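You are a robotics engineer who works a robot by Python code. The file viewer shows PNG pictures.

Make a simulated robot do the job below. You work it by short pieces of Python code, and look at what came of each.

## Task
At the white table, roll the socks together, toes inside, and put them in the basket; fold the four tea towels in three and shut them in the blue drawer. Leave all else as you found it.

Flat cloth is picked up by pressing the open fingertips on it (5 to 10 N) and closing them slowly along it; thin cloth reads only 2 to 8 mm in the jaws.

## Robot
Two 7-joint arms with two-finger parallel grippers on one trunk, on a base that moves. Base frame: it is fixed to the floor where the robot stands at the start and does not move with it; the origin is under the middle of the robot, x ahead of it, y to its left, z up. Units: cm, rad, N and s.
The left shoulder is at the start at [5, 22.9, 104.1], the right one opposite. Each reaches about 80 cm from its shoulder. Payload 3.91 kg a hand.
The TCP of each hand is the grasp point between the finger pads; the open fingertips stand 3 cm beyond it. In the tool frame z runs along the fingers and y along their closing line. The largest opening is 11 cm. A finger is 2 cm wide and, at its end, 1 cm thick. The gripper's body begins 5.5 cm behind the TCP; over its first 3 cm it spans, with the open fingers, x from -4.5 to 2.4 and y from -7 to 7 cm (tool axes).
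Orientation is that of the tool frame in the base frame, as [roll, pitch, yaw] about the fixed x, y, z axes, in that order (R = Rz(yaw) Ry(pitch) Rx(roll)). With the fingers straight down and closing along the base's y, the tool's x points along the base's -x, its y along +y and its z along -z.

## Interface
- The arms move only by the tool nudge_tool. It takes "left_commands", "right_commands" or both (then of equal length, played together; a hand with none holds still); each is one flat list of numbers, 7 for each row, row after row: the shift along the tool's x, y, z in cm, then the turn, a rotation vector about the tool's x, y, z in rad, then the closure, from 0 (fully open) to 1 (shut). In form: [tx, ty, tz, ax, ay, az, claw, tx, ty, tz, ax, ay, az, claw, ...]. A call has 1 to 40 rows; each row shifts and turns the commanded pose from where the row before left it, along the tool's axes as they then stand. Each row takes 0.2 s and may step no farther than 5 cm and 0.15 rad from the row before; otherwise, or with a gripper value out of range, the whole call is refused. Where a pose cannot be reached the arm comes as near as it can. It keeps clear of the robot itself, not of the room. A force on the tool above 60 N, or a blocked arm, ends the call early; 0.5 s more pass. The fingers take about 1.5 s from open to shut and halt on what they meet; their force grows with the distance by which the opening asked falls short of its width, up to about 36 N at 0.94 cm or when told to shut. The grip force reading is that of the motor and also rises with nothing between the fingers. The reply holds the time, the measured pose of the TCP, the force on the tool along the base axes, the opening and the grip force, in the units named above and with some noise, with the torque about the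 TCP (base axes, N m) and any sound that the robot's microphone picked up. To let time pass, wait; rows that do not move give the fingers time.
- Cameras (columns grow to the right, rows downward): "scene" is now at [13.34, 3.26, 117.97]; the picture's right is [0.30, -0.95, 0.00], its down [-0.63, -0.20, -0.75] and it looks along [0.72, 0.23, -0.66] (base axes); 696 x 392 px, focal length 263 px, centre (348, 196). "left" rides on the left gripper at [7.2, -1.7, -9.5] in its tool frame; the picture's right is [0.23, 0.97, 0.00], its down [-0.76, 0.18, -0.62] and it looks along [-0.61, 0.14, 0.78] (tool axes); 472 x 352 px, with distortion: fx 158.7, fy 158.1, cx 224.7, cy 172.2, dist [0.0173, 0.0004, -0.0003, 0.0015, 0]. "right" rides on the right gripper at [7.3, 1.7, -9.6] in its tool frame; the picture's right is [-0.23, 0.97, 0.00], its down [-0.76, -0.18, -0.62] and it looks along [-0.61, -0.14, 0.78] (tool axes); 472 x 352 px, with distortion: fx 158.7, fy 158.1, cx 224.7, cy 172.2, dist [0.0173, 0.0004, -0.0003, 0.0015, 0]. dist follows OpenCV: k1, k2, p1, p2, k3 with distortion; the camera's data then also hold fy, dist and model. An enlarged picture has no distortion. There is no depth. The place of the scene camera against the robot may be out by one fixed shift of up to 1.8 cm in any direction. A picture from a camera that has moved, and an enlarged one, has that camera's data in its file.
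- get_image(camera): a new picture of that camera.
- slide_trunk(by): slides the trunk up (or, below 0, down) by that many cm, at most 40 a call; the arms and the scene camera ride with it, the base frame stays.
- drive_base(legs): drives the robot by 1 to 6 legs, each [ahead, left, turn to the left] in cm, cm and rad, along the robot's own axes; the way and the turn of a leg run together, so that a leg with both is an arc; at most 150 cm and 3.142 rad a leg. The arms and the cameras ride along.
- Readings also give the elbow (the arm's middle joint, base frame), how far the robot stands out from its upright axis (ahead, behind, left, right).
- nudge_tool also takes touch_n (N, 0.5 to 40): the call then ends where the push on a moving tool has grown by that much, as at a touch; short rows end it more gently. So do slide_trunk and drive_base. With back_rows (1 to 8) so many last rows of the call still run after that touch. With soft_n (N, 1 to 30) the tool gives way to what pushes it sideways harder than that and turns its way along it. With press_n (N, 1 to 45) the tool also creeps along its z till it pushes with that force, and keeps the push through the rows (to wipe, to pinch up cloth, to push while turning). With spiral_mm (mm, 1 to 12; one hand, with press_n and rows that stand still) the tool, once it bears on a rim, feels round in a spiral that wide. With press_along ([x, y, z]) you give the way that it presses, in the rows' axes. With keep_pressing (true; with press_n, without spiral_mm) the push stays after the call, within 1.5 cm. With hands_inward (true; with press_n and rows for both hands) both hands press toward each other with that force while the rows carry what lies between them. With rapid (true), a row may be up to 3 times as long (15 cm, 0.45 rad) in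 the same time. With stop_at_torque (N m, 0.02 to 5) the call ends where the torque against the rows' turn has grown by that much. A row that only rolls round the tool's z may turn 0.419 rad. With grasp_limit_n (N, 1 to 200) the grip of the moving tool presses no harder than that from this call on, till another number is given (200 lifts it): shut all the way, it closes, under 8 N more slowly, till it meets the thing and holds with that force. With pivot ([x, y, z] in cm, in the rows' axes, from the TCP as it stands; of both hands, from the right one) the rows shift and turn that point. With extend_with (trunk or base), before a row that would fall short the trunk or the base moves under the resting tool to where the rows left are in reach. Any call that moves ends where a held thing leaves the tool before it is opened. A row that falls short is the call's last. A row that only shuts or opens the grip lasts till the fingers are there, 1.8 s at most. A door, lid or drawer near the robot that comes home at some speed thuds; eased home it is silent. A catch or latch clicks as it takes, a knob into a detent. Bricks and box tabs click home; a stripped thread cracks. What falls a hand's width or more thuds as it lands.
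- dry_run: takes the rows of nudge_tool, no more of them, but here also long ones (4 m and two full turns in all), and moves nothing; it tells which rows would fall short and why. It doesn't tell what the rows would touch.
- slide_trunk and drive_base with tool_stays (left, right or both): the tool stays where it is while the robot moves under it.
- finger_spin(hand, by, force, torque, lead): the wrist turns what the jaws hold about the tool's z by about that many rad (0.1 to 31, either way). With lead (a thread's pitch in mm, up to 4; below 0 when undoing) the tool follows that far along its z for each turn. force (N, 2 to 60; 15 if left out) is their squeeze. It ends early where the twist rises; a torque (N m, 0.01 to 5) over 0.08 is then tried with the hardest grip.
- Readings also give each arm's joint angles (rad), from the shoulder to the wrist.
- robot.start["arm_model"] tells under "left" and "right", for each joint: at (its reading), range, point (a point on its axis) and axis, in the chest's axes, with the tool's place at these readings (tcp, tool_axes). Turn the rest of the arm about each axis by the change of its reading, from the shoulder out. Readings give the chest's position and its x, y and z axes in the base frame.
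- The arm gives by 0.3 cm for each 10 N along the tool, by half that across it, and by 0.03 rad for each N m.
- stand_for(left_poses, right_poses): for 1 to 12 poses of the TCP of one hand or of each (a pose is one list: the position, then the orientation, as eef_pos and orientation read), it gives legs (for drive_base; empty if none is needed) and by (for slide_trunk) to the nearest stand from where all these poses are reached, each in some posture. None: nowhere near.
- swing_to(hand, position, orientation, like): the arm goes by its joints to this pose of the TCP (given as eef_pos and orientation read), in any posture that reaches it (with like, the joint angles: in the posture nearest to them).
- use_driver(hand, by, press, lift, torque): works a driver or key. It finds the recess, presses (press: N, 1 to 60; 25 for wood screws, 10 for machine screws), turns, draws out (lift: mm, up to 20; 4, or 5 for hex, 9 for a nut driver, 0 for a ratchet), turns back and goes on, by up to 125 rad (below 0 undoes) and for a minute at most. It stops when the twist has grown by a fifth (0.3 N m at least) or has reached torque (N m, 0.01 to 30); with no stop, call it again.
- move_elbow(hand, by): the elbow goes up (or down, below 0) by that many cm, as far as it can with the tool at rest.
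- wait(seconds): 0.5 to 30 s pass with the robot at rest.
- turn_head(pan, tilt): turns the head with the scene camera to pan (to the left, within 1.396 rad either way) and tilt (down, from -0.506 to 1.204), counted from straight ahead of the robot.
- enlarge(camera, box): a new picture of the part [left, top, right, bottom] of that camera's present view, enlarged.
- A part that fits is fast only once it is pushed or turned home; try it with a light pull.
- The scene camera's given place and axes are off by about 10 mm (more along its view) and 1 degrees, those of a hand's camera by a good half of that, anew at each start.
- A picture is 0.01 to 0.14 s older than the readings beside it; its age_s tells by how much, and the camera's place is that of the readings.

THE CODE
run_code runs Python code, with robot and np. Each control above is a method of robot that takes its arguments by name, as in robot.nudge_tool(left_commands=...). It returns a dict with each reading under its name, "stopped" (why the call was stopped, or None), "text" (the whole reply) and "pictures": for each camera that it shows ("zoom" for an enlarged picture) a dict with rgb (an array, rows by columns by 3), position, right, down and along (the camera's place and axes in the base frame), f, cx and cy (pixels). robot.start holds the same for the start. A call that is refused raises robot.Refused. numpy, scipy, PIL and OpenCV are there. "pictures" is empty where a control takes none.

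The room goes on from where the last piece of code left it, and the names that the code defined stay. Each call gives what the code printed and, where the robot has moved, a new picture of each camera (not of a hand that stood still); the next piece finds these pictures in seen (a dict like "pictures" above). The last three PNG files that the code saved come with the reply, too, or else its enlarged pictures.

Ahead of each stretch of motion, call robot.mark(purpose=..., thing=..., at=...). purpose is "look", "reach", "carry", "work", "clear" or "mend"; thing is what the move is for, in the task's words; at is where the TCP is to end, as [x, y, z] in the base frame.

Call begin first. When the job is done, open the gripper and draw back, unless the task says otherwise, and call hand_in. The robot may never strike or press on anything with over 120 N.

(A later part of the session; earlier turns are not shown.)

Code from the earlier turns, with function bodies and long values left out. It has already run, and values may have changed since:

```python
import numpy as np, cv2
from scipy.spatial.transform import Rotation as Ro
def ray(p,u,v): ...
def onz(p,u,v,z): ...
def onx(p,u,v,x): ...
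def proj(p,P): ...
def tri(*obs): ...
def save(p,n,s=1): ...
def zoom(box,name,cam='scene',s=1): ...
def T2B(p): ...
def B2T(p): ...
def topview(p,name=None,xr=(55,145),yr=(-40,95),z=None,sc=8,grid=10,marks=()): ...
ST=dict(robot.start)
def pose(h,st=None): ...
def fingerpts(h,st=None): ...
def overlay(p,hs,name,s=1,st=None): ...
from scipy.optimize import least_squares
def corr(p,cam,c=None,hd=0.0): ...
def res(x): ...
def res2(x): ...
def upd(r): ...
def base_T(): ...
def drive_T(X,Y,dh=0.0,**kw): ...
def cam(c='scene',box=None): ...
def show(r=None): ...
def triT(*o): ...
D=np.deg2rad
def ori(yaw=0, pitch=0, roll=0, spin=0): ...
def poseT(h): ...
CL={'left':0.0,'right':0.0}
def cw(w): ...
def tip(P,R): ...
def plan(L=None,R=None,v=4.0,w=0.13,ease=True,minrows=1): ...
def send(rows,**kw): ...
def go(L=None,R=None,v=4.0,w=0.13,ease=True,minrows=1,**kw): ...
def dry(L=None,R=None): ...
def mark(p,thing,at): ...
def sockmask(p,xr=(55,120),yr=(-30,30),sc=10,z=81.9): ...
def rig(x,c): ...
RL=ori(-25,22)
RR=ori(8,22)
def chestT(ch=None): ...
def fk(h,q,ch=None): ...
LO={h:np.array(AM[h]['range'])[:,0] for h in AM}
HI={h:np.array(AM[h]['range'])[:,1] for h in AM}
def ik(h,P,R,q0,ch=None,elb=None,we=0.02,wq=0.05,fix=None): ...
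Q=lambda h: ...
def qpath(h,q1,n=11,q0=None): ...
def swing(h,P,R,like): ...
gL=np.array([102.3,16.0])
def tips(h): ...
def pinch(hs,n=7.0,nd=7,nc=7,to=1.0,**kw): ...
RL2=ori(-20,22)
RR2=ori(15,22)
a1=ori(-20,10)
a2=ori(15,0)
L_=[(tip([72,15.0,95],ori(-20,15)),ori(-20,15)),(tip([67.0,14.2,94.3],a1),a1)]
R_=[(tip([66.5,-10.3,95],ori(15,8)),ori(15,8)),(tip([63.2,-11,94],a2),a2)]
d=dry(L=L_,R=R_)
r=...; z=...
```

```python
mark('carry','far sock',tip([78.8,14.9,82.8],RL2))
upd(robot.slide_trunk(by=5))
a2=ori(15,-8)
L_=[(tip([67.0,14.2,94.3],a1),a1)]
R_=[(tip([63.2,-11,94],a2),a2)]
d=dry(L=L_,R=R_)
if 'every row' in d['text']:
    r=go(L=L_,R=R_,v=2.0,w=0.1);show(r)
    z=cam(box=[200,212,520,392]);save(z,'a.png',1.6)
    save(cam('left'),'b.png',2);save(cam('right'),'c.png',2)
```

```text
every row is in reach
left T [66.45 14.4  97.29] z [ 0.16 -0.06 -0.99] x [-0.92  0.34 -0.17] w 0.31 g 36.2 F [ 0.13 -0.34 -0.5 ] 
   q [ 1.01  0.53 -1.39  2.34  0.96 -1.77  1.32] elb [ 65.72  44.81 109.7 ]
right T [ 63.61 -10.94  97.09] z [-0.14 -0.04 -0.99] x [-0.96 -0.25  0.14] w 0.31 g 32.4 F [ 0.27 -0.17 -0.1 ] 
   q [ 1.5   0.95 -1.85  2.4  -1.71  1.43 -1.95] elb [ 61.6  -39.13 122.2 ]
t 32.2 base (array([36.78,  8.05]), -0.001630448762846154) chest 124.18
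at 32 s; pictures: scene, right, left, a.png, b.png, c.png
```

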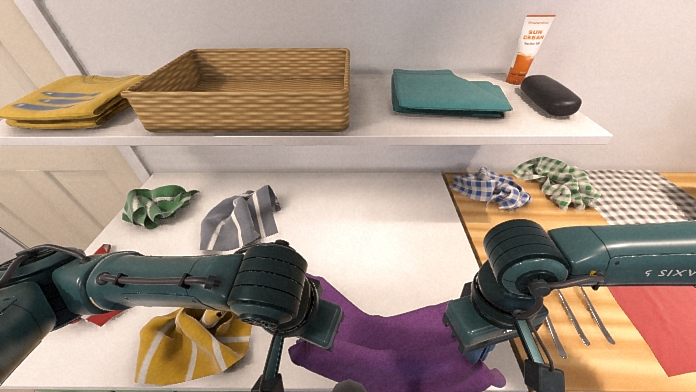

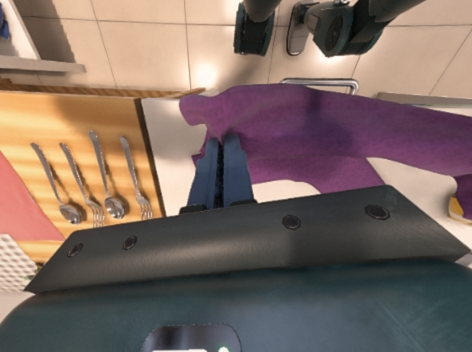

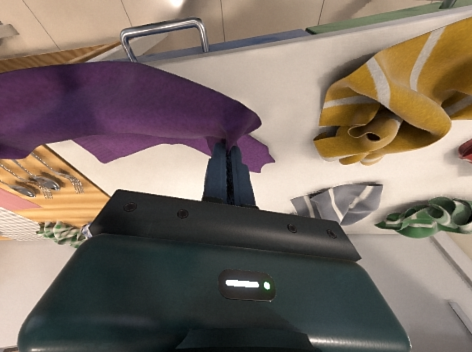

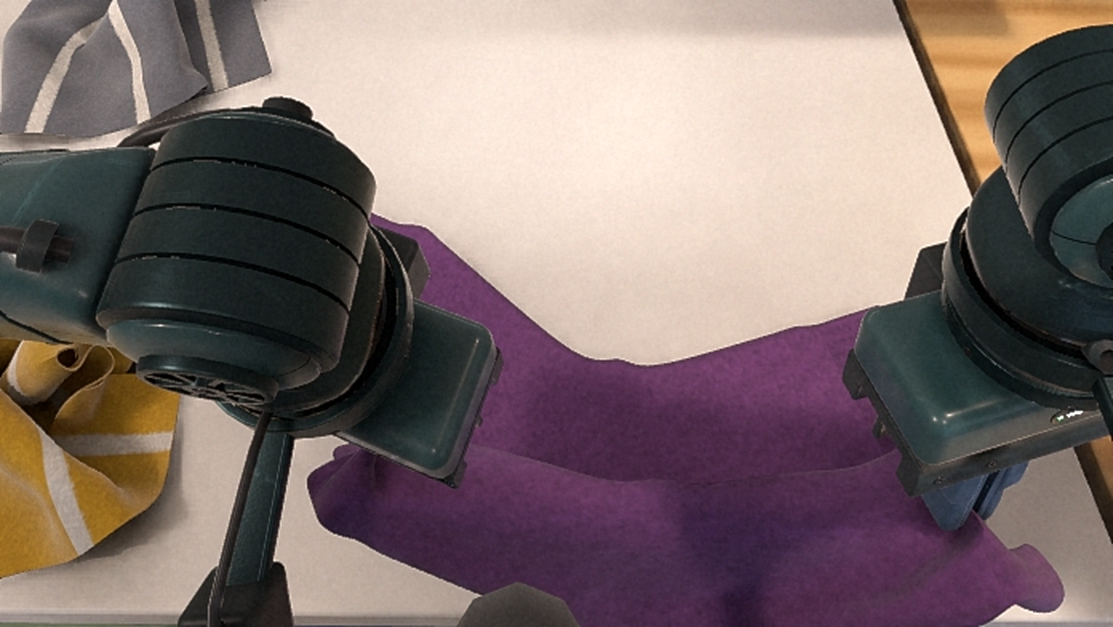

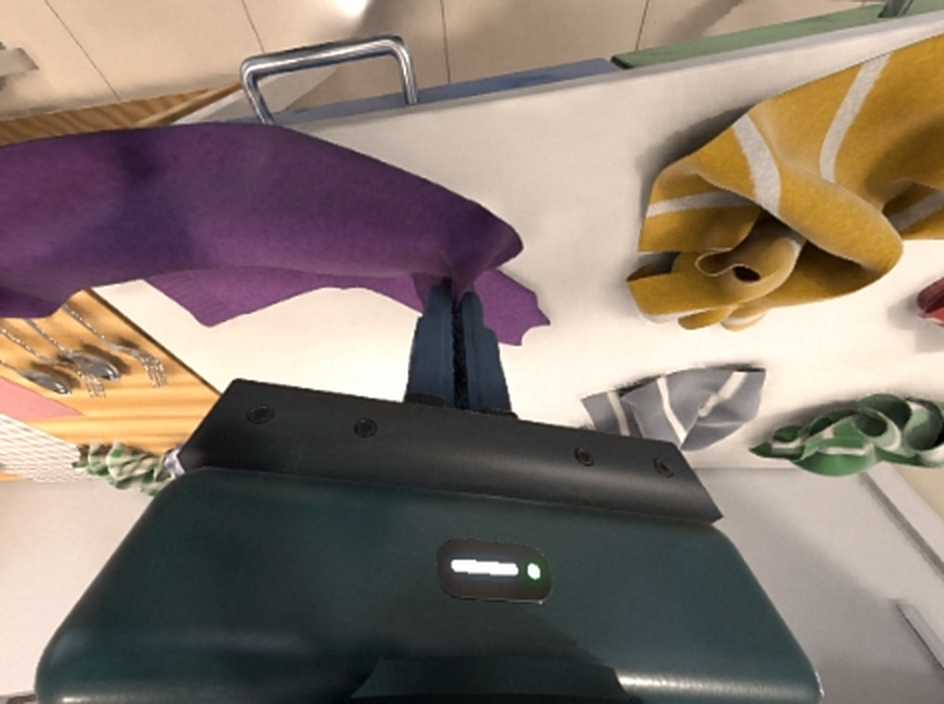

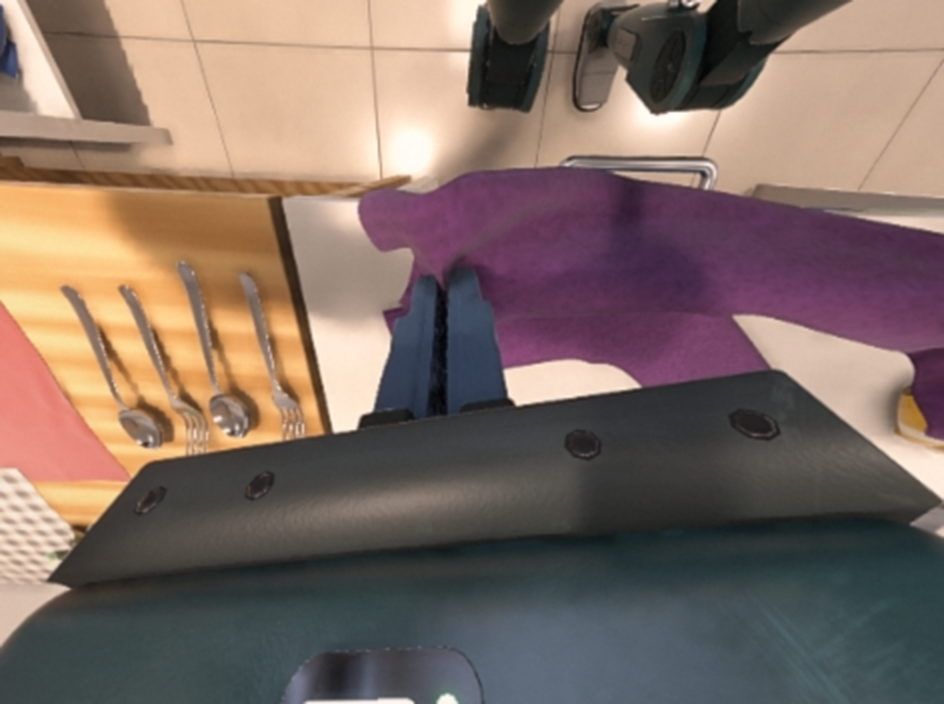

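```python
RL3=ori(-18,12);RR3=ori(15,12)
L_=[(tip([71.5,14.4,88.8],a1),a1),(tip([76.5,14.7,84.8],RL3),RL3),(tip([78.8,14.8,82.9],RL3),RL3)]
R_=[(tip([66.7,-10.6,88.5],ori(15,0)),ori(15,0)),(tip([71,-10.1,84.8],ori(15,8)),ori(15,8)),(tip([72.7,-9.9,83.0],RR3),RR3)]
d=dry(L=L_,R=R_)
if 'every row' in d['text']:
    r=go(L=L_,R=R_,v=2.2,w=0.1);show(r)
    z=cam(box=[200,212,520,392]);save(z,'a.png',1.6)
    save(cam('left'),'b.png',2);save(cam('right'),'c.png',2)
```

```text
every row is in reach
left T [78.22 15.04 85.86] z [ 0.2  -0.07 -0.98] x [-0.93  0.3  -0.21] w 0.31 g 35.7 F [-0.14 -0.17 -0.3 ] 
   q [ 0.92  0.52 -1.44  1.82  0.8  -1.39  0.99] elb [ 64.32  44.53 107.4 ]
right T [72.06 -9.98 85.91] z [ 0.2   0.05 -0.98] x [-0.94 -0.26 -0.21] w 0.31 g 32.6 F [-0.37  0.19  0.6 ] 
   q [ 1.24  0.88 -1.94  2.13 -2.33  1.11 -1.92] elb [ 61.93 -37.8  116.71]
t 34.7 base (array([36.77,  8.05]), -0.001630448762846154) chest 124.17
at 35 s; pictures: scene, right, left, a.png, b.png, c.png
```

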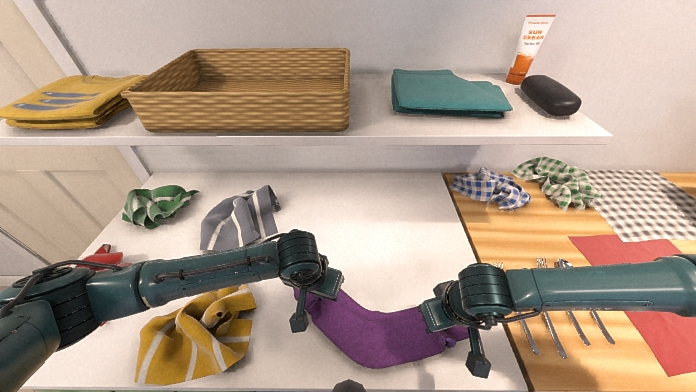

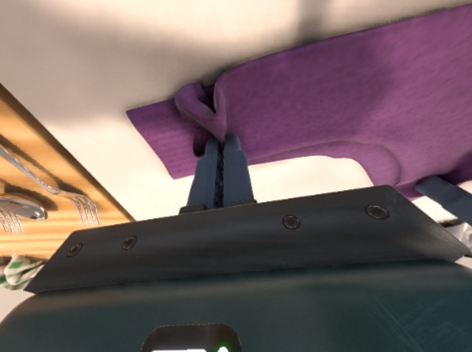

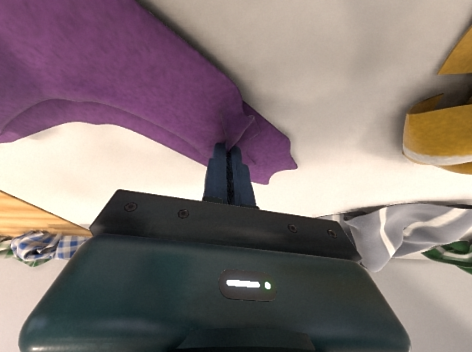

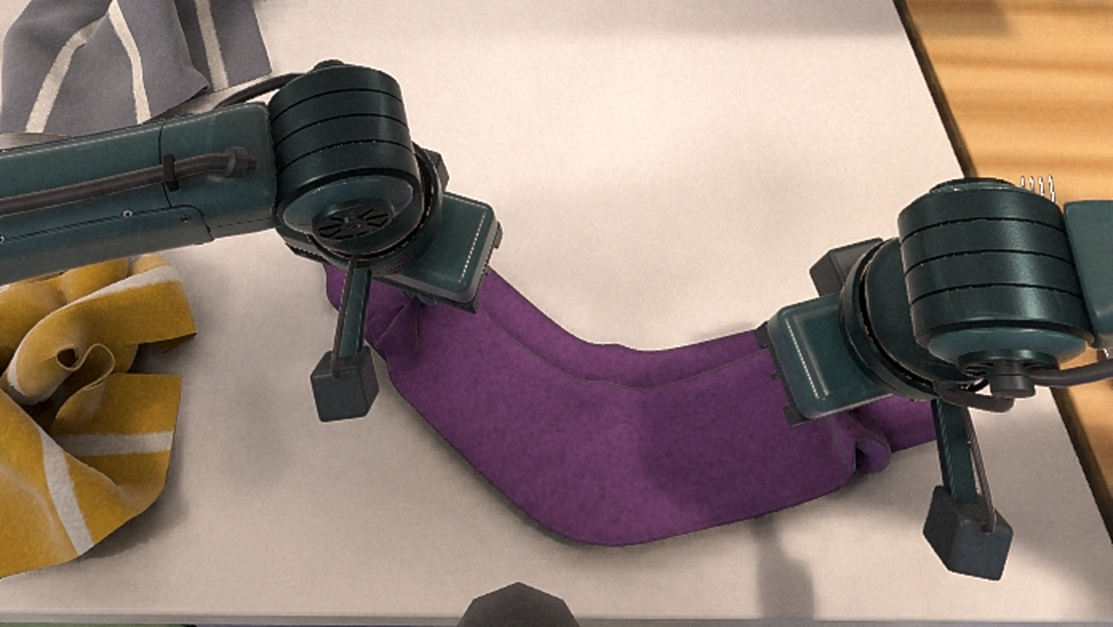

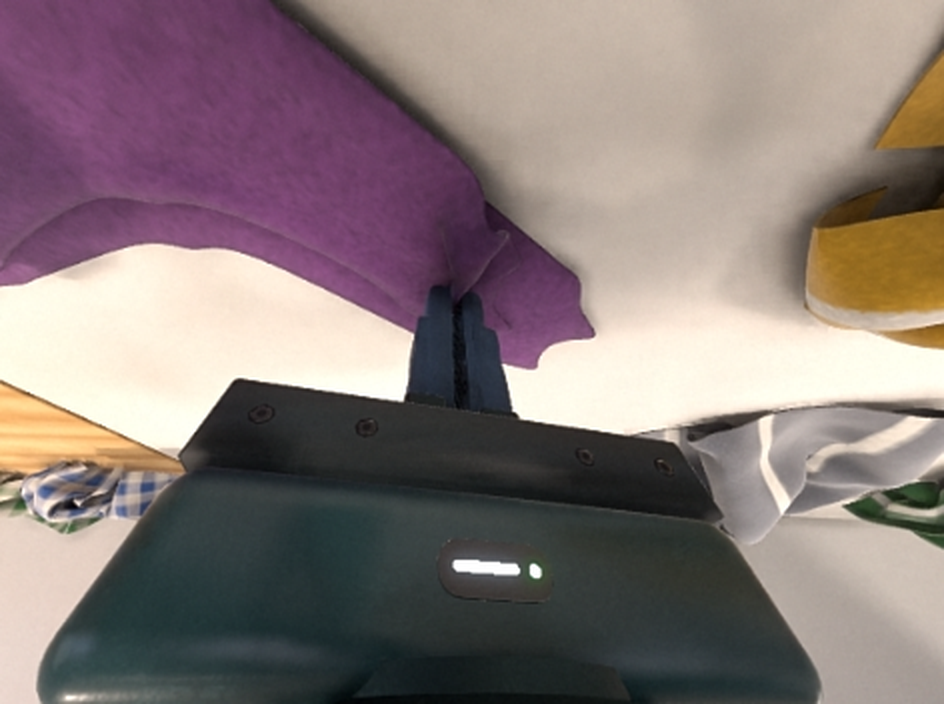

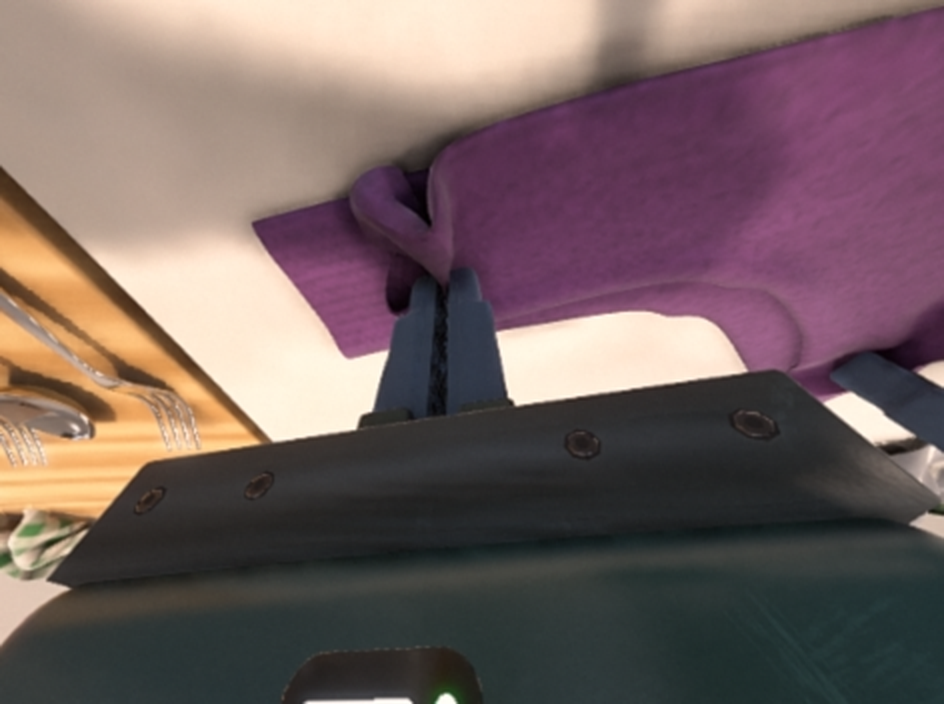

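```python
yl=RL3[:,1];yr=RR3[:,1]
pl=np.array([79.8,15.5,82.7]);pr=np.array([73.3,-10.5,82.9])
mark('carry','far sock',tip(pl,RL3))
r=go(L=[(tip(pl,RL3),RL3)],R=[(tip(pr,RR3),RR3)],v=0.7)
mark('clear','far sock',tip(pl+2*yl+[0,0,5],RL3))
r=go(L=[(tip(pl+2*yl,RL3),RL3,cw(4.3))],R=[(tip(pr-2*yr,RR3),RR3,cw(4.3))],minrows=6);show(r)
save(cam('left'),'b.png',2);save(cam('right'),'c.png',2)
```

```text
left T [79.81 17.59 85.56] z [ 0.19 -0.06 -0.98] x [-0.93  0.3  -0.2 ] w 4.3 g 0.1 F [-0.19 -0.37 -0.3 ] 
   q [ 0.94  0.57 -1.44  1.79  0.84 -1.34  0.93] elb [ 64.02  45.92 108.29]
right T [ 73.21 -12.58  85.81] z [ 0.2   0.05 -0.98] x [-0.95 -0.25 -0.21] w 4.34 g 0.7 F [0.23 0.56 0.1 ] 
   q [ 1.26  0.95 -1.94  2.1  -2.29  1.05 -2.  ] elb [ 60.56 -39.19 117.5 ]
t 37.7 base (array([36.78,  8.05]), -0.001630448762846154) chest 124.17
at 38 s; pictures: scene, right, left, b.png, c.png
```

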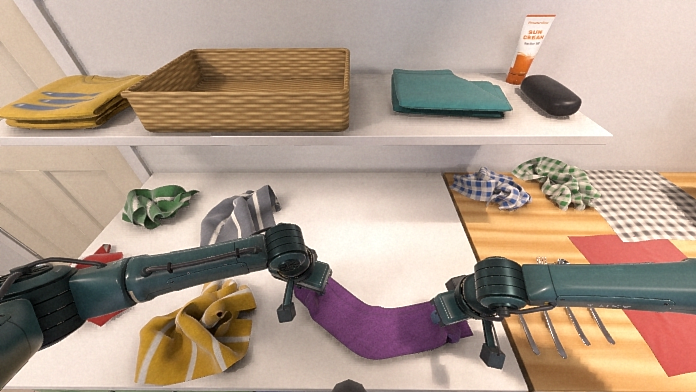

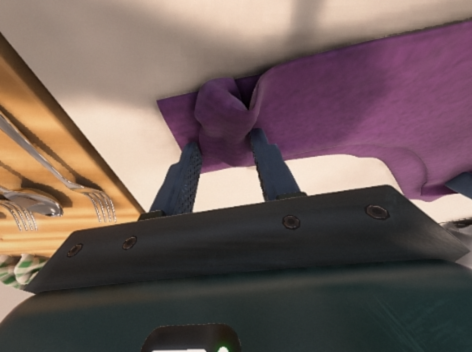

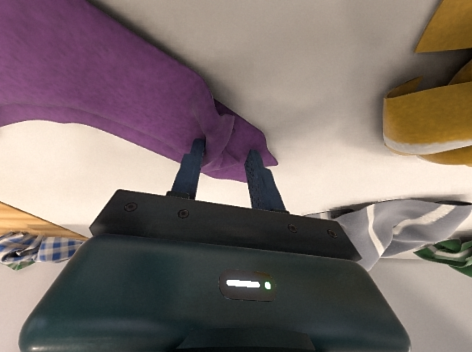

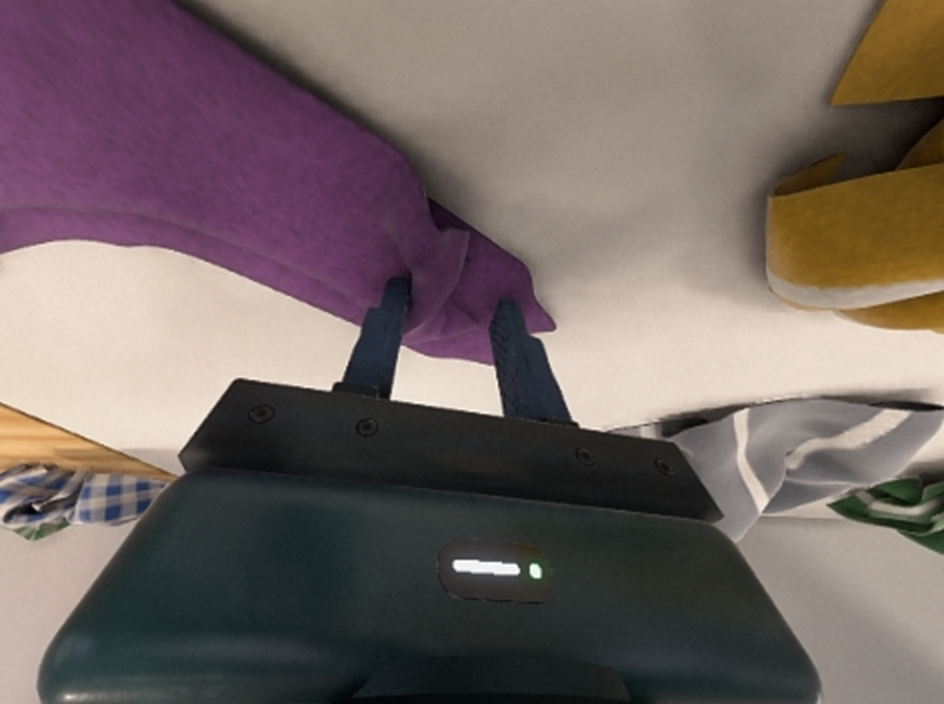

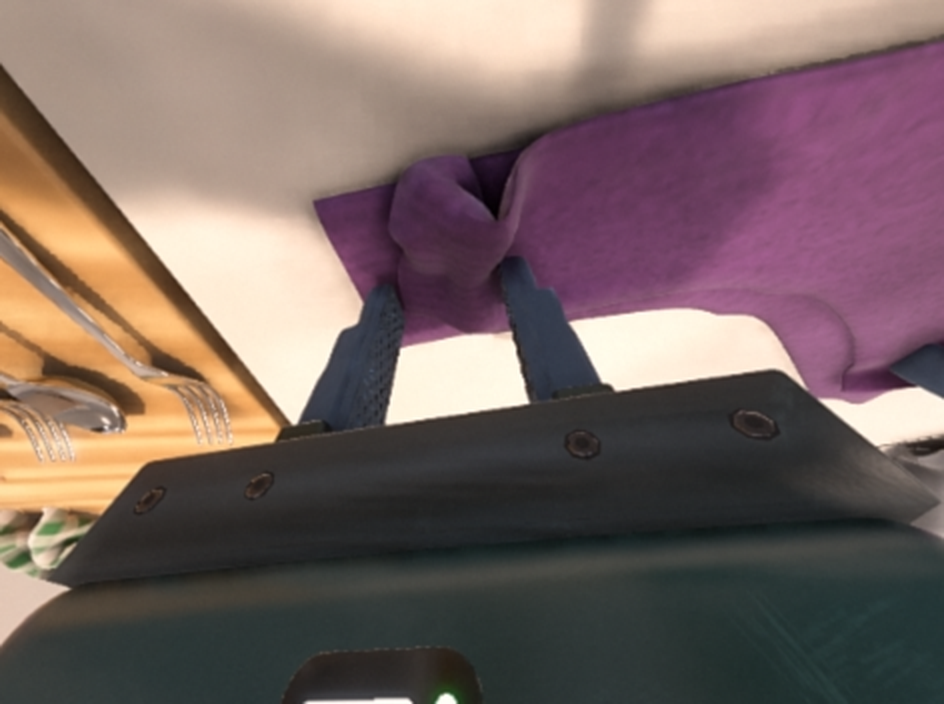

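```python
def fing2(h):
    p,R=poseT(h);w=ST[h+'_width']/2+0.4;return [p+3*R[:,2]+s_*w*R[:,1] for s_ in(-1,1)]
topview(cam('left'),'a.png',xr=(64,92),yr=(0,30),sc=24,z=82.3,grid=2,marks=fing2('left'));
topview(cam(box=[250,250,520,392]),'b.png',xr=(60,92),yr=(-22,28),sc=18,z=82.3,grid=2,marks=fing2('left'));
# right arm, straight wrist: forearm direction az, elevation el; elbow on its sphere at swivel angle ps
def straight(h,az,el,elbow_hint,ch=None):
    d=np.array([np.cos(D(az))*np.cos(D(el)),np.sin(D(az))*np.cos(D(el)),np.sin(D(el))])
    def f(x):
        p,Rm,pts,_=fk(h,np.r_[x,0,0,0],ch);return np.r_[50*(Rm[:,2]-d),0.2*(pts[3]-elbow_hint)]
    so=least_squares(f,[0.8,0.8,-1,1.5],bounds=(LO[h][:4]+0.03,HI[h][:4]-0.03));q=np.r_[so.x,0,0,0];p,Rm,pts,_=fk(h,q,ch)
    return q,p,Rm,pts
for az,el,eh in [(45,0,[42,-45,118]),(55,0,[50,-44,118]),(60,0,[55,-42,118]),(45,0,[42,-35,100]),(55,5,[48,-40,108]),(70,0,[62,-38,118])]:
    q,p,Rm,pts=straight('right',az,el,np.array(eh));print(az,q,'tcp',p,'el',pts[3],'x',Rm[:,0],'y',Rm[:,1])
    for j in (4,6):
        q2=q.copy();q2[j]+=0.1;print('   j',j+1,Ro.from_matrix(Rm.T@fk('right',q2)[1]).as_rotvec())
```

```text
45 [-0.35  1.37  0.14  2.4   0.    0.    0.  ] tcp [ 78.01 -12.18 117.34] el [ 42.   -45.46 117.9 ] x [ 0.68 -0.68 -0.28] y [-0.2   0.2  -0.96]
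   j 5 [0.  0.  0.1]
   j 7 [-0.   0.   0.1]
55 [ 0.79  1.3  -0.99  2.31  0.    0.    0.  ] tcp [ 79.8   -5.38 117.4 ] el [ 50.11 -44.4  117.91] x [ 0.79 -0.55 -0.26] y [-0.21  0.15 -0.97]
   j 5 [0.  0.  0.1]
   j 7 [-0.   0.   0.1]
60 [ 1.08  1.15 -1.27  2.22  0.    0.    0.  ] tcp [ 81.42  -1.04 117.4 ] el [ 55.24 -42.5  117.89] x [ 0.84 -0.48 -0.24] y [-0.21  0.12 -0.97]
   j 5 [0.  0.  0.1]
   j 7 [-0.   0.   0.1]
45 [-0.08  0.73 -0.61  2.11  0.    0.    0.  ] tcp [77.36 -0.89 98.48] el [ 42.   -34.82 100.22] x [ 0.35 -0.35 -0.87] y [-0.61  0.61 -0.5 ]
   j 5 [0.  0.  0.1]
   j 7 [-0.   0.   0.1]
55 [ 0.26  1.01 -0.7   2.29  0.    0.    0.  ] tcp [ 77.51  -1.46 110.66] el [ 48.14 -40.62 107.6 ] x [ 0.68 -0.41 -0.61] y [-0.46  0.41 -0.79]
   j 5 [0.  0.  0.1]
   j 7 [-0.   0.   0.1]
70 [ 1.26  0.9  -1.45  2.13  0.    0.    0.  ] tcp [ 80.65   7.31 117.53] el [ 62.06 -38.06 117.98] x [ 0.92 -0.33 -0.23] y [-0.21  0.08 -0.97]
   j 5 [0.  0.  0.1]
   j 7 [-0.   0.   0.1]
at 38 s; pictures: a.png, b.png
```

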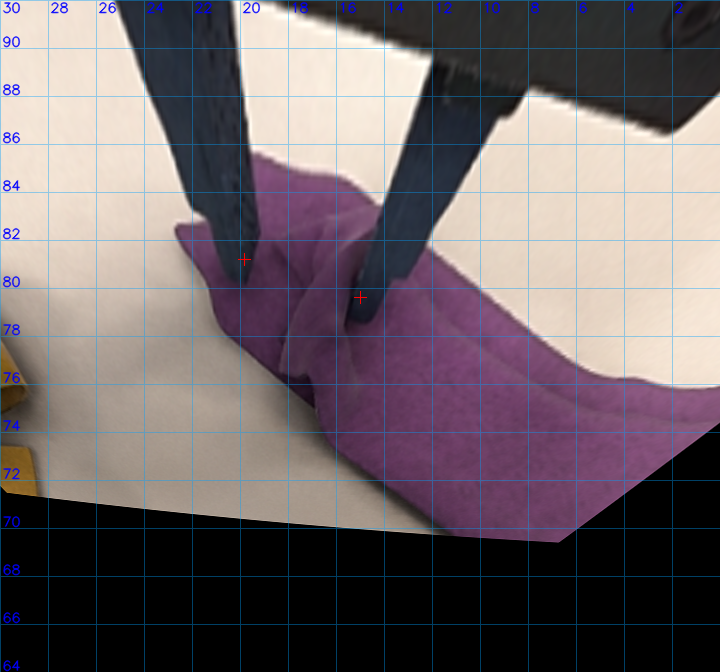

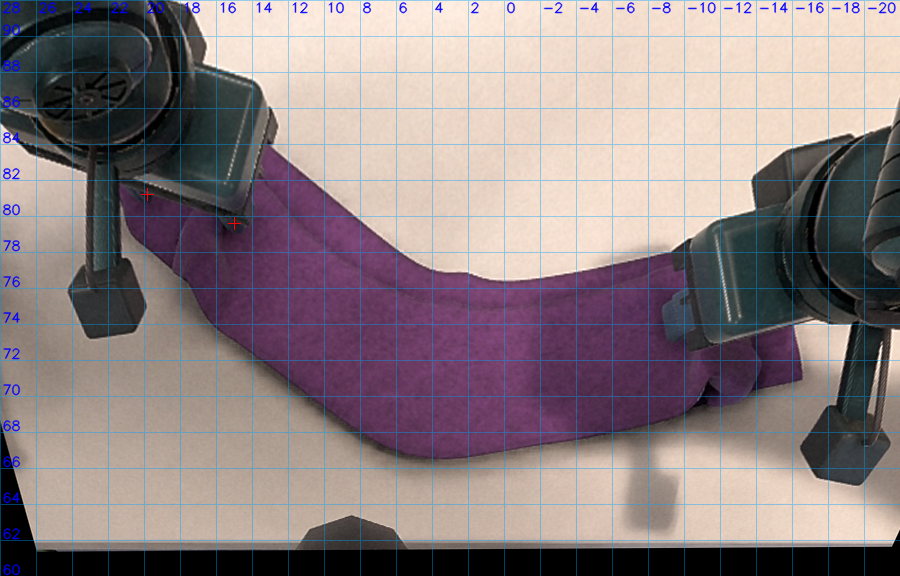

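```python
RL4=ori(-32,6,5)
mark('reach','both toes',tip([80.1,17.3,82.3],RL4))
Rr=ori(25,15,25)
r=go(L=[(tip([80.2,17.4,83.0],ori(-25,9,2)),ori(-25,9,2),cw(4.5)),(tip([80.1,17.3,82.9],RL4),RL4,cw(4.6))],R=[(tip([73.6,-12.5,88],RR3),RR3,cw(5)),(tip([72,-12,101],Rr),Rr,cw(6))])
r=pinch(['left'],n=7,nd=3,nc=6);show(r)
save(cam('left'),'b.png',2);save(cam(box=[230,212,520,392]),'a.png',1.6)
```

```text
down left [80.13 17.29 82.34] [-0.47  0.62  7.7 ]
shut left [80.1  17.19 82.24] [-0.52 -0.91  6.  ] 0.46 10.3
left T [79.69 17.16 85.21] z [ 0.14  0.01 -0.99] x [-0.84  0.53 -0.11] w 0.46 g 10.3 F [-0.52 -0.91  6.  ] 
   q [ 0.99  0.51 -1.49  1.73  0.9  -1.41  0.69] elb [ 65.49  44.26 108.79]
right T [ 71.79 -13.6  103.54] z [ 0.03  0.48 -0.88] x [-0.87 -0.41 -0.26] w 5.95 g 0.1 F [ 0.09  0.39 -0.4 ] 
   q [ 1.56  1.34 -1.7   2.23 -1.34  1.06 -2.85] elb [ 51.02 -44.79 123.68]
t 49.8 base (array([36.78,  8.05]), -0.001630448762846154) chest 124.09
at 50 s; pictures: scene, right, left, b.png, a.png
```

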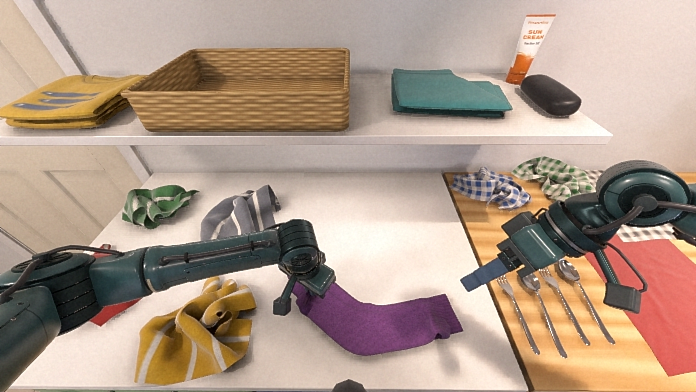

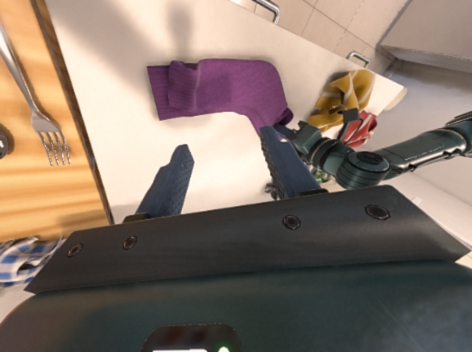

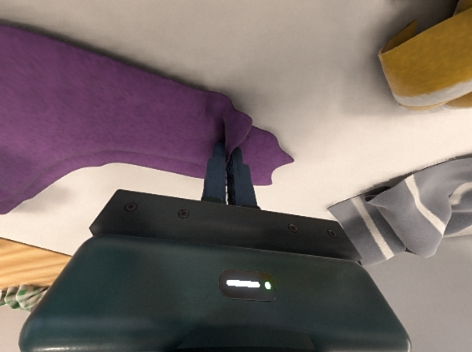

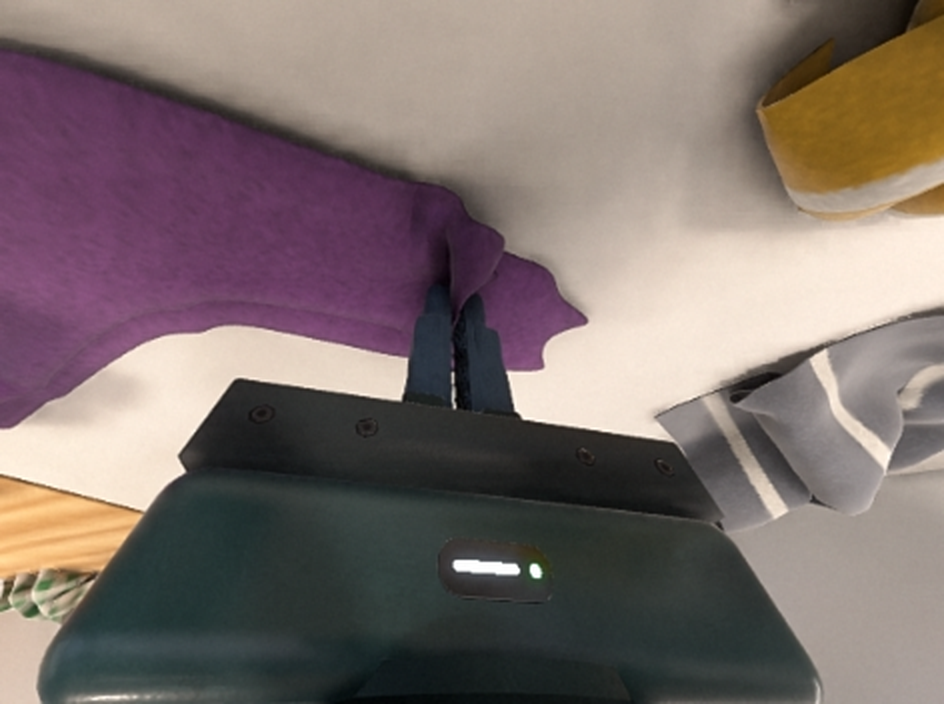

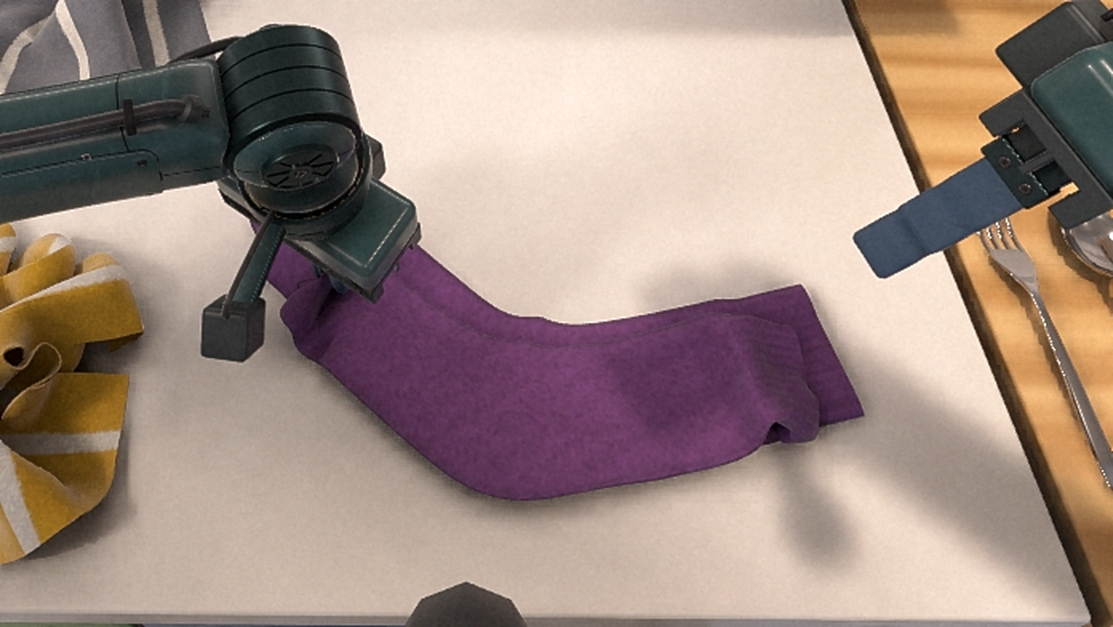

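```python
RL5=ori(-34,3,-5)
c=np.array([80.1,17.2,82.7])+1.7*np.array([0.56,0.83,0])
mark('mend','both toes',tip(c,RL5))
r=go(L=[(tip([80.5,17.8,82.9],ori(-33,5,2)),ori(-33,5,2),cw(2)),(tip(c+[0,0,0.1],RL5),RL5,cw(4.6))],minrows=5)
r=pinch(['left'],n=8,nd=2,nc=0);show(r)
save(cam('left'),'b.png',2);save(cam(box=[230,212,520,392]),'a.png',1.6)
topview(cam('left'),'c.png',xr=(64,92),yr=(0,30),sc=24,z=82.3,grid=2,marks=fing2('left'));
```

```text
down left [81.05 18.65 82.18] [-1.29  0.61  8.4 ]
left T [81.07 18.92 85.17] z [-0.   -0.09 -1.  ] x [-0.83  0.56 -0.05] w 4.58 g 0.1 F [-1.29  0.61  8.4 ] 
   q [ 0.99  0.56 -1.42  1.61  1.12 -1.35  0.45] elb [ 65.05  45.49 109.29]
right T [ 71.75 -13.58 103.58] z [ 0.03  0.48 -0.88] x [-0.87 -0.41 -0.26] w 5.95 g 0.1 F [-0.06  0.63 -0.3 ] 
   q [ 1.56  1.34 -1.7   2.23 -1.34  1.06 -2.85] elb [ 51.02 -44.79 123.68]
t 52.1 base (array([36.77,  8.05]), -0.001630448762846154) chest 124.11
at 52 s; pictures: scene, left, b.png, a.png, c.png
```

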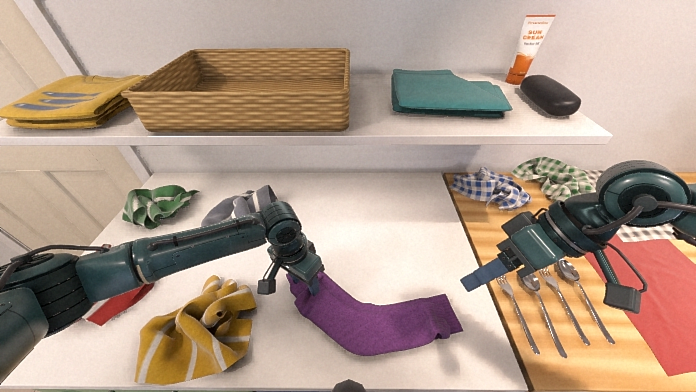

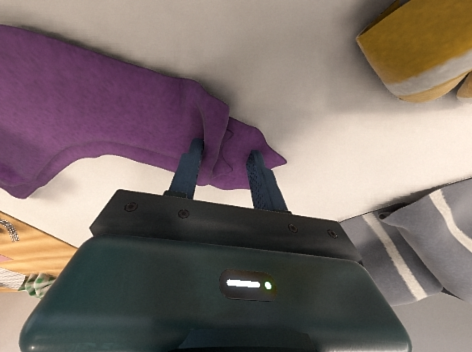

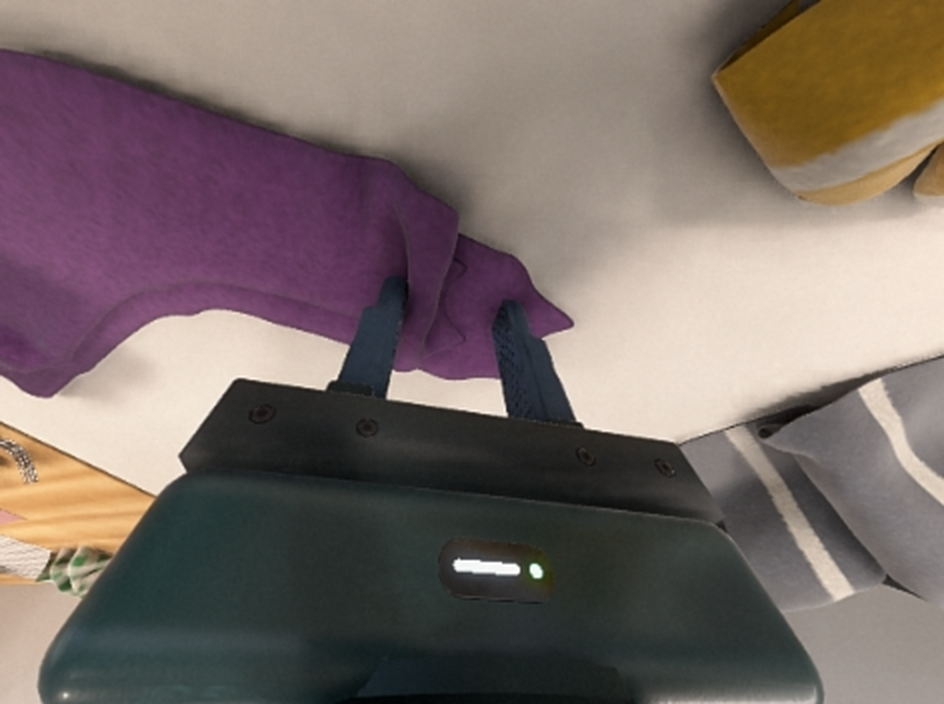

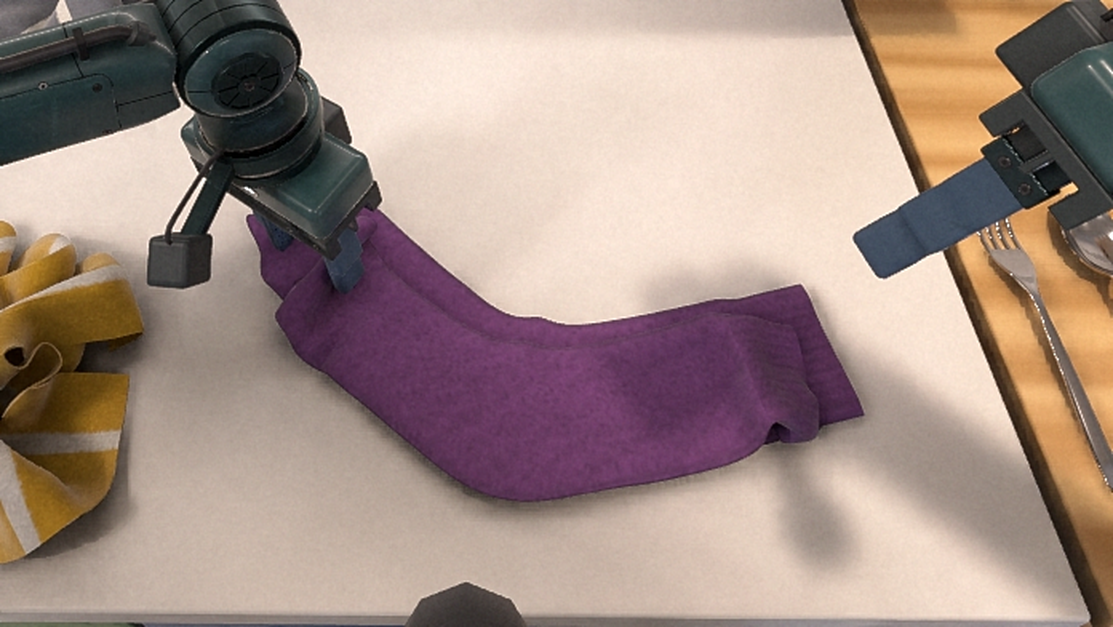

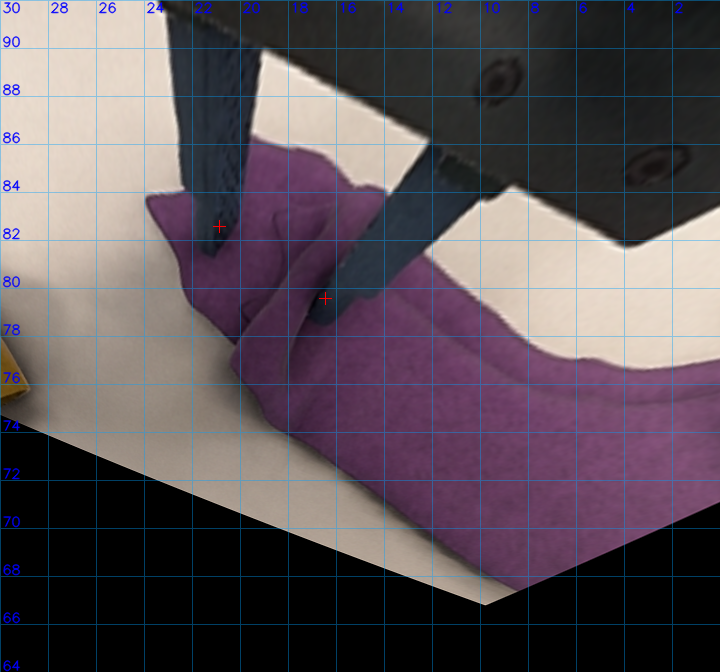

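```python
p,R=poseT('left');print('torque tool',R.T@B2T(ST['left_torque']))
dr=Ro.from_matrix(R.T@ori(-34,3,-10)).as_rotvec()/6;print(dr)
rows=np.array([[0,0,0,*dr,c_] for c_ in np.linspace(CL['left'],1,7)[1:]]+[[0,0,0,0,0,0,1.]])
r=send({'left':rows},press_n=8,press_along=[float(z) for z in R.T@np.array([0,0,-1.])],pivot=[0,0,3]);show(r)
save(cam('left'),'b.png',2);save(cam(box=[230,212,520,392]),'a.png',1.6)
```

```text
torque tool [-0.24  0.09 -0.04]
[ 0.02 -0.    0.  ]
left T [81.3  19.27 85.1 ] z [-0.05 -0.17 -0.98] x [-0.82  0.56 -0.05] w 0.67 g 31.2 F [0.11 0.49 8.2 ] 
   q [ 0.97  0.58 -1.38  1.58  1.22 -1.31  0.35] elb [ 64.48  46.13 109.12]
right T [ 71.78 -13.59 103.55] z [ 0.03  0.48 -0.88] x [-0.87 -0.41 -0.26] w 5.95 g 0.1 F [ 0.02  0.51 -0.3 ] 
   q [ 1.56  1.34 -1.7   2.23 -1.34  1.06 -2.85] elb [ 51.02 -44.79 123.68]
t 53.8 base (array([36.78,  8.05]), -0.001630448762846154) chest 124.09
at 54 s; pictures: scene, left, b.png, a.png
```

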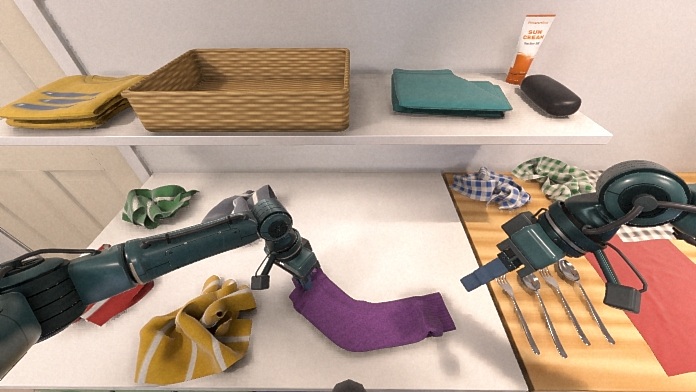

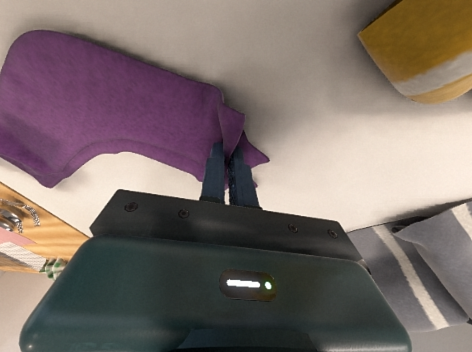

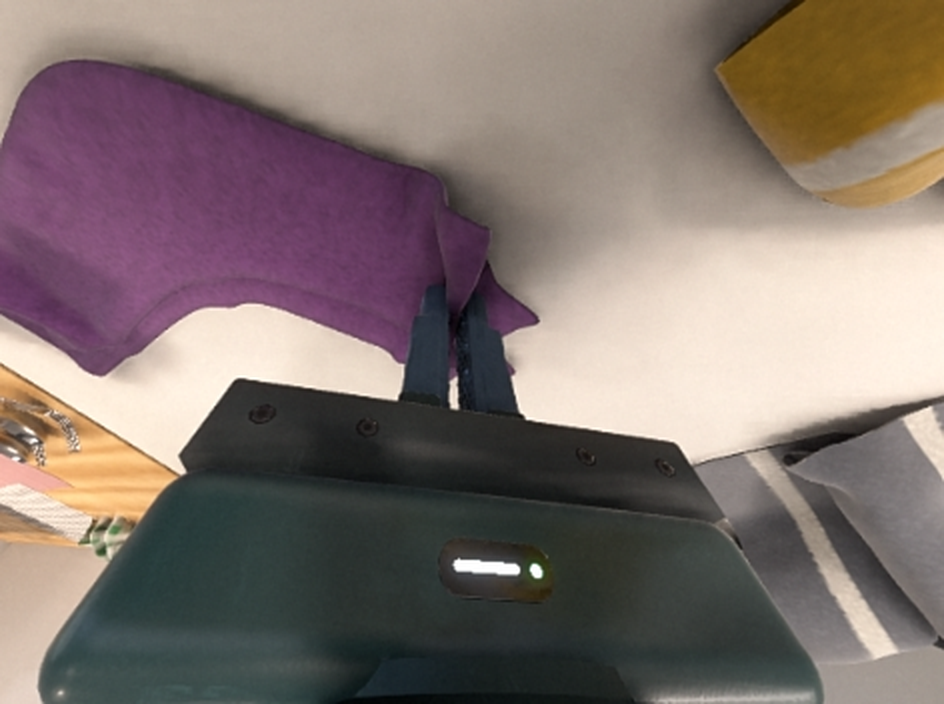

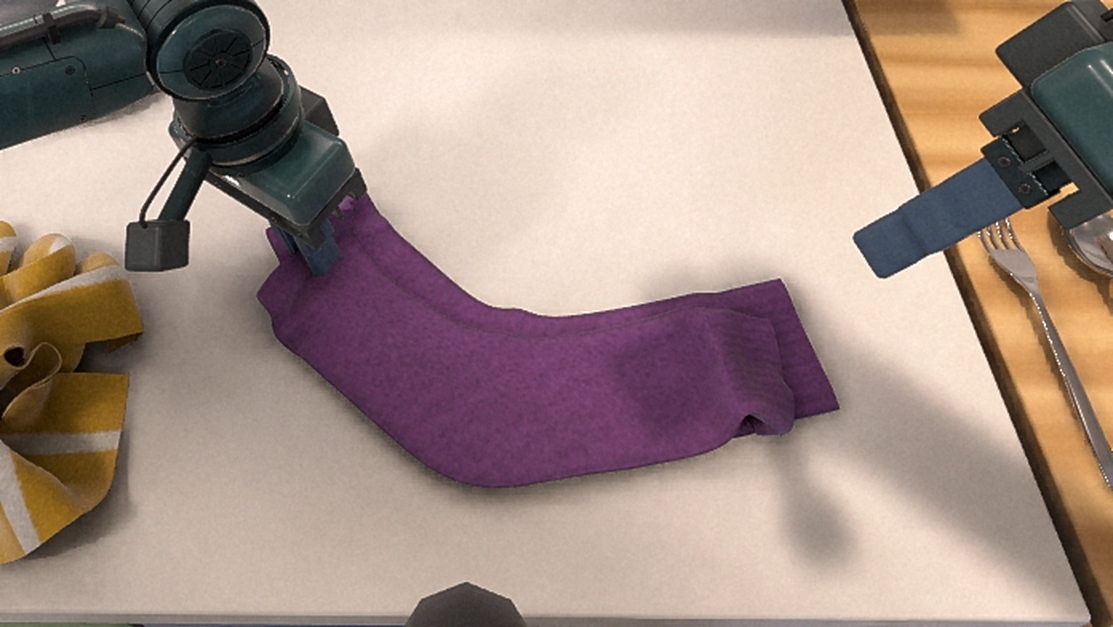

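```python
qs,ps,Rs,pts=straight('right',60,-6,np.array([48,-44.5,121]));print(qs,ps,pts[3],Rs[:,0])
qs[4]=-2.8
best=min(np.arange(-2.97,0,0.01),key=lambda a:fk('right',np.r_[qs[:6],a])[1][2,0]);qs[6]=best;print(qs)
ps,Rs,_,_=fk('right',qs);print(ps,Rs)
qpath('right',qs,7)
```

```text
[ 1.    1.41 -1.28  2.46  0.    0.    0.  ] [ 74.19  -4.16 115.26] [ 48.17 -45.35 120.91] [ 0.82 -0.51 -0.26]
[ 1.    1.41 -1.28  2.46 -2.8   0.   -2.18]
[ 74.17  -4.16 115.26] [[-0.05 -0.87  0.5 ]
 [-0.09  0.5   0.86]
 [-0.99 -0.   -0.1 ]]
0.0 tcp [ 71.83 -13.59 103.56] z [ 0.03  0.48 -0.88] wr [ 71.21 -22.76 120.19] el [ 51.06 -44.79 123.71]
0.17 tcp [ 75.16 -12.99 103.7 ] z [ 0.26  0.49 -0.83] wr [ 70.19 -22.3  119.5 ] el [ 50.67 -44.89 123.06]
0.33 tcp [ 77.72 -11.97 105.14] z [ 0.45  0.52 -0.72] wr [ 69.14 -21.88 118.89] el [ 50.24 -44.99 122.48]
0.5 tcp [ 79.09 -10.45 107.54] z [ 0.58  0.58 -0.57] wr [ 68.06 -21.5  118.36] el [ 49.76 -45.08 121.97]
0.67 tcp [ 78.99  -8.51 110.39] z [ 0.63  0.67 -0.4 ] wr [ 66.96 -21.15 117.92] el [ 49.25 -45.17 121.54]
0.83 tcp [ 77.31  -6.33 113.14] z [ 0.6   0.76 -0.23] wr [ 65.85 -20.83 117.55] el [ 48.71 -45.26 121.19]
1.0 tcp [ 74.17  -4.16 115.26] z [ 0.5   0.86 -0.1 ] wr [ 64.73 -20.52 117.25] el [ 48.17 -45.35 120.91]
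at 54 s; pictures: none, as the robot has not moved
```

```python
mark('reach','both toes',ps)
r=swing('right',ps,Rs,qs)
ax=Rs[:,2];axh=np.array([ax[0],ax[1],0])/np.hypot(ax[0],ax[1])
Rh=ori(60,0,0)
ph=ps+8.5*axh+[0,0,3.3]
L_=[(tip([79.5,15,93],ori(-25,2,-5)),ori(-25,2,-5)),(tip([78.5,9,107],ori(5,0,0)),ori(5,0,0)),(tip(ph,Rh),Rh)]
d=dry(L=L_)
if 'every row' in d['text']:
    mark('carry','both socks',L_[-1][0]);r=go(L=L_,v=3.5);show(r)
    save(cam('right'),'b.png',2);save(cam('left'),'c.png',2);save(cam(),'a.png',1.6)
```

```text
every row is in reach
left T [ 78.35   3.27 121.26] z [-0.   -0.01 -1.  ] x [-0.5  -0.86  0.01] w 0.62 g 29.7 F [ 0.   0.  -0.4] 
   q [ 1.89  0.1  -1.45  1.45  1.88 -1.75  2.44] elb [ 71.45  31.99 134.19]
right T [ 74.26  -4.16 115.22] z [ 0.5   0.86 -0.11] x [-0.05 -0.09 -0.99] w 5.95 g 0.1 F [-1.32  0.51 -0.3 ] 
   q [ 0.98  1.41 -1.27  2.46 -2.7   0.01 -2.29] elb [ 48.13 -45.35 120.91]
t 60.8 base (array([36.78,  8.05]), -0.001630448762846154) chest 124.23
at 61 s; pictures: scene, right, left, b.png, c.png, a.png
```

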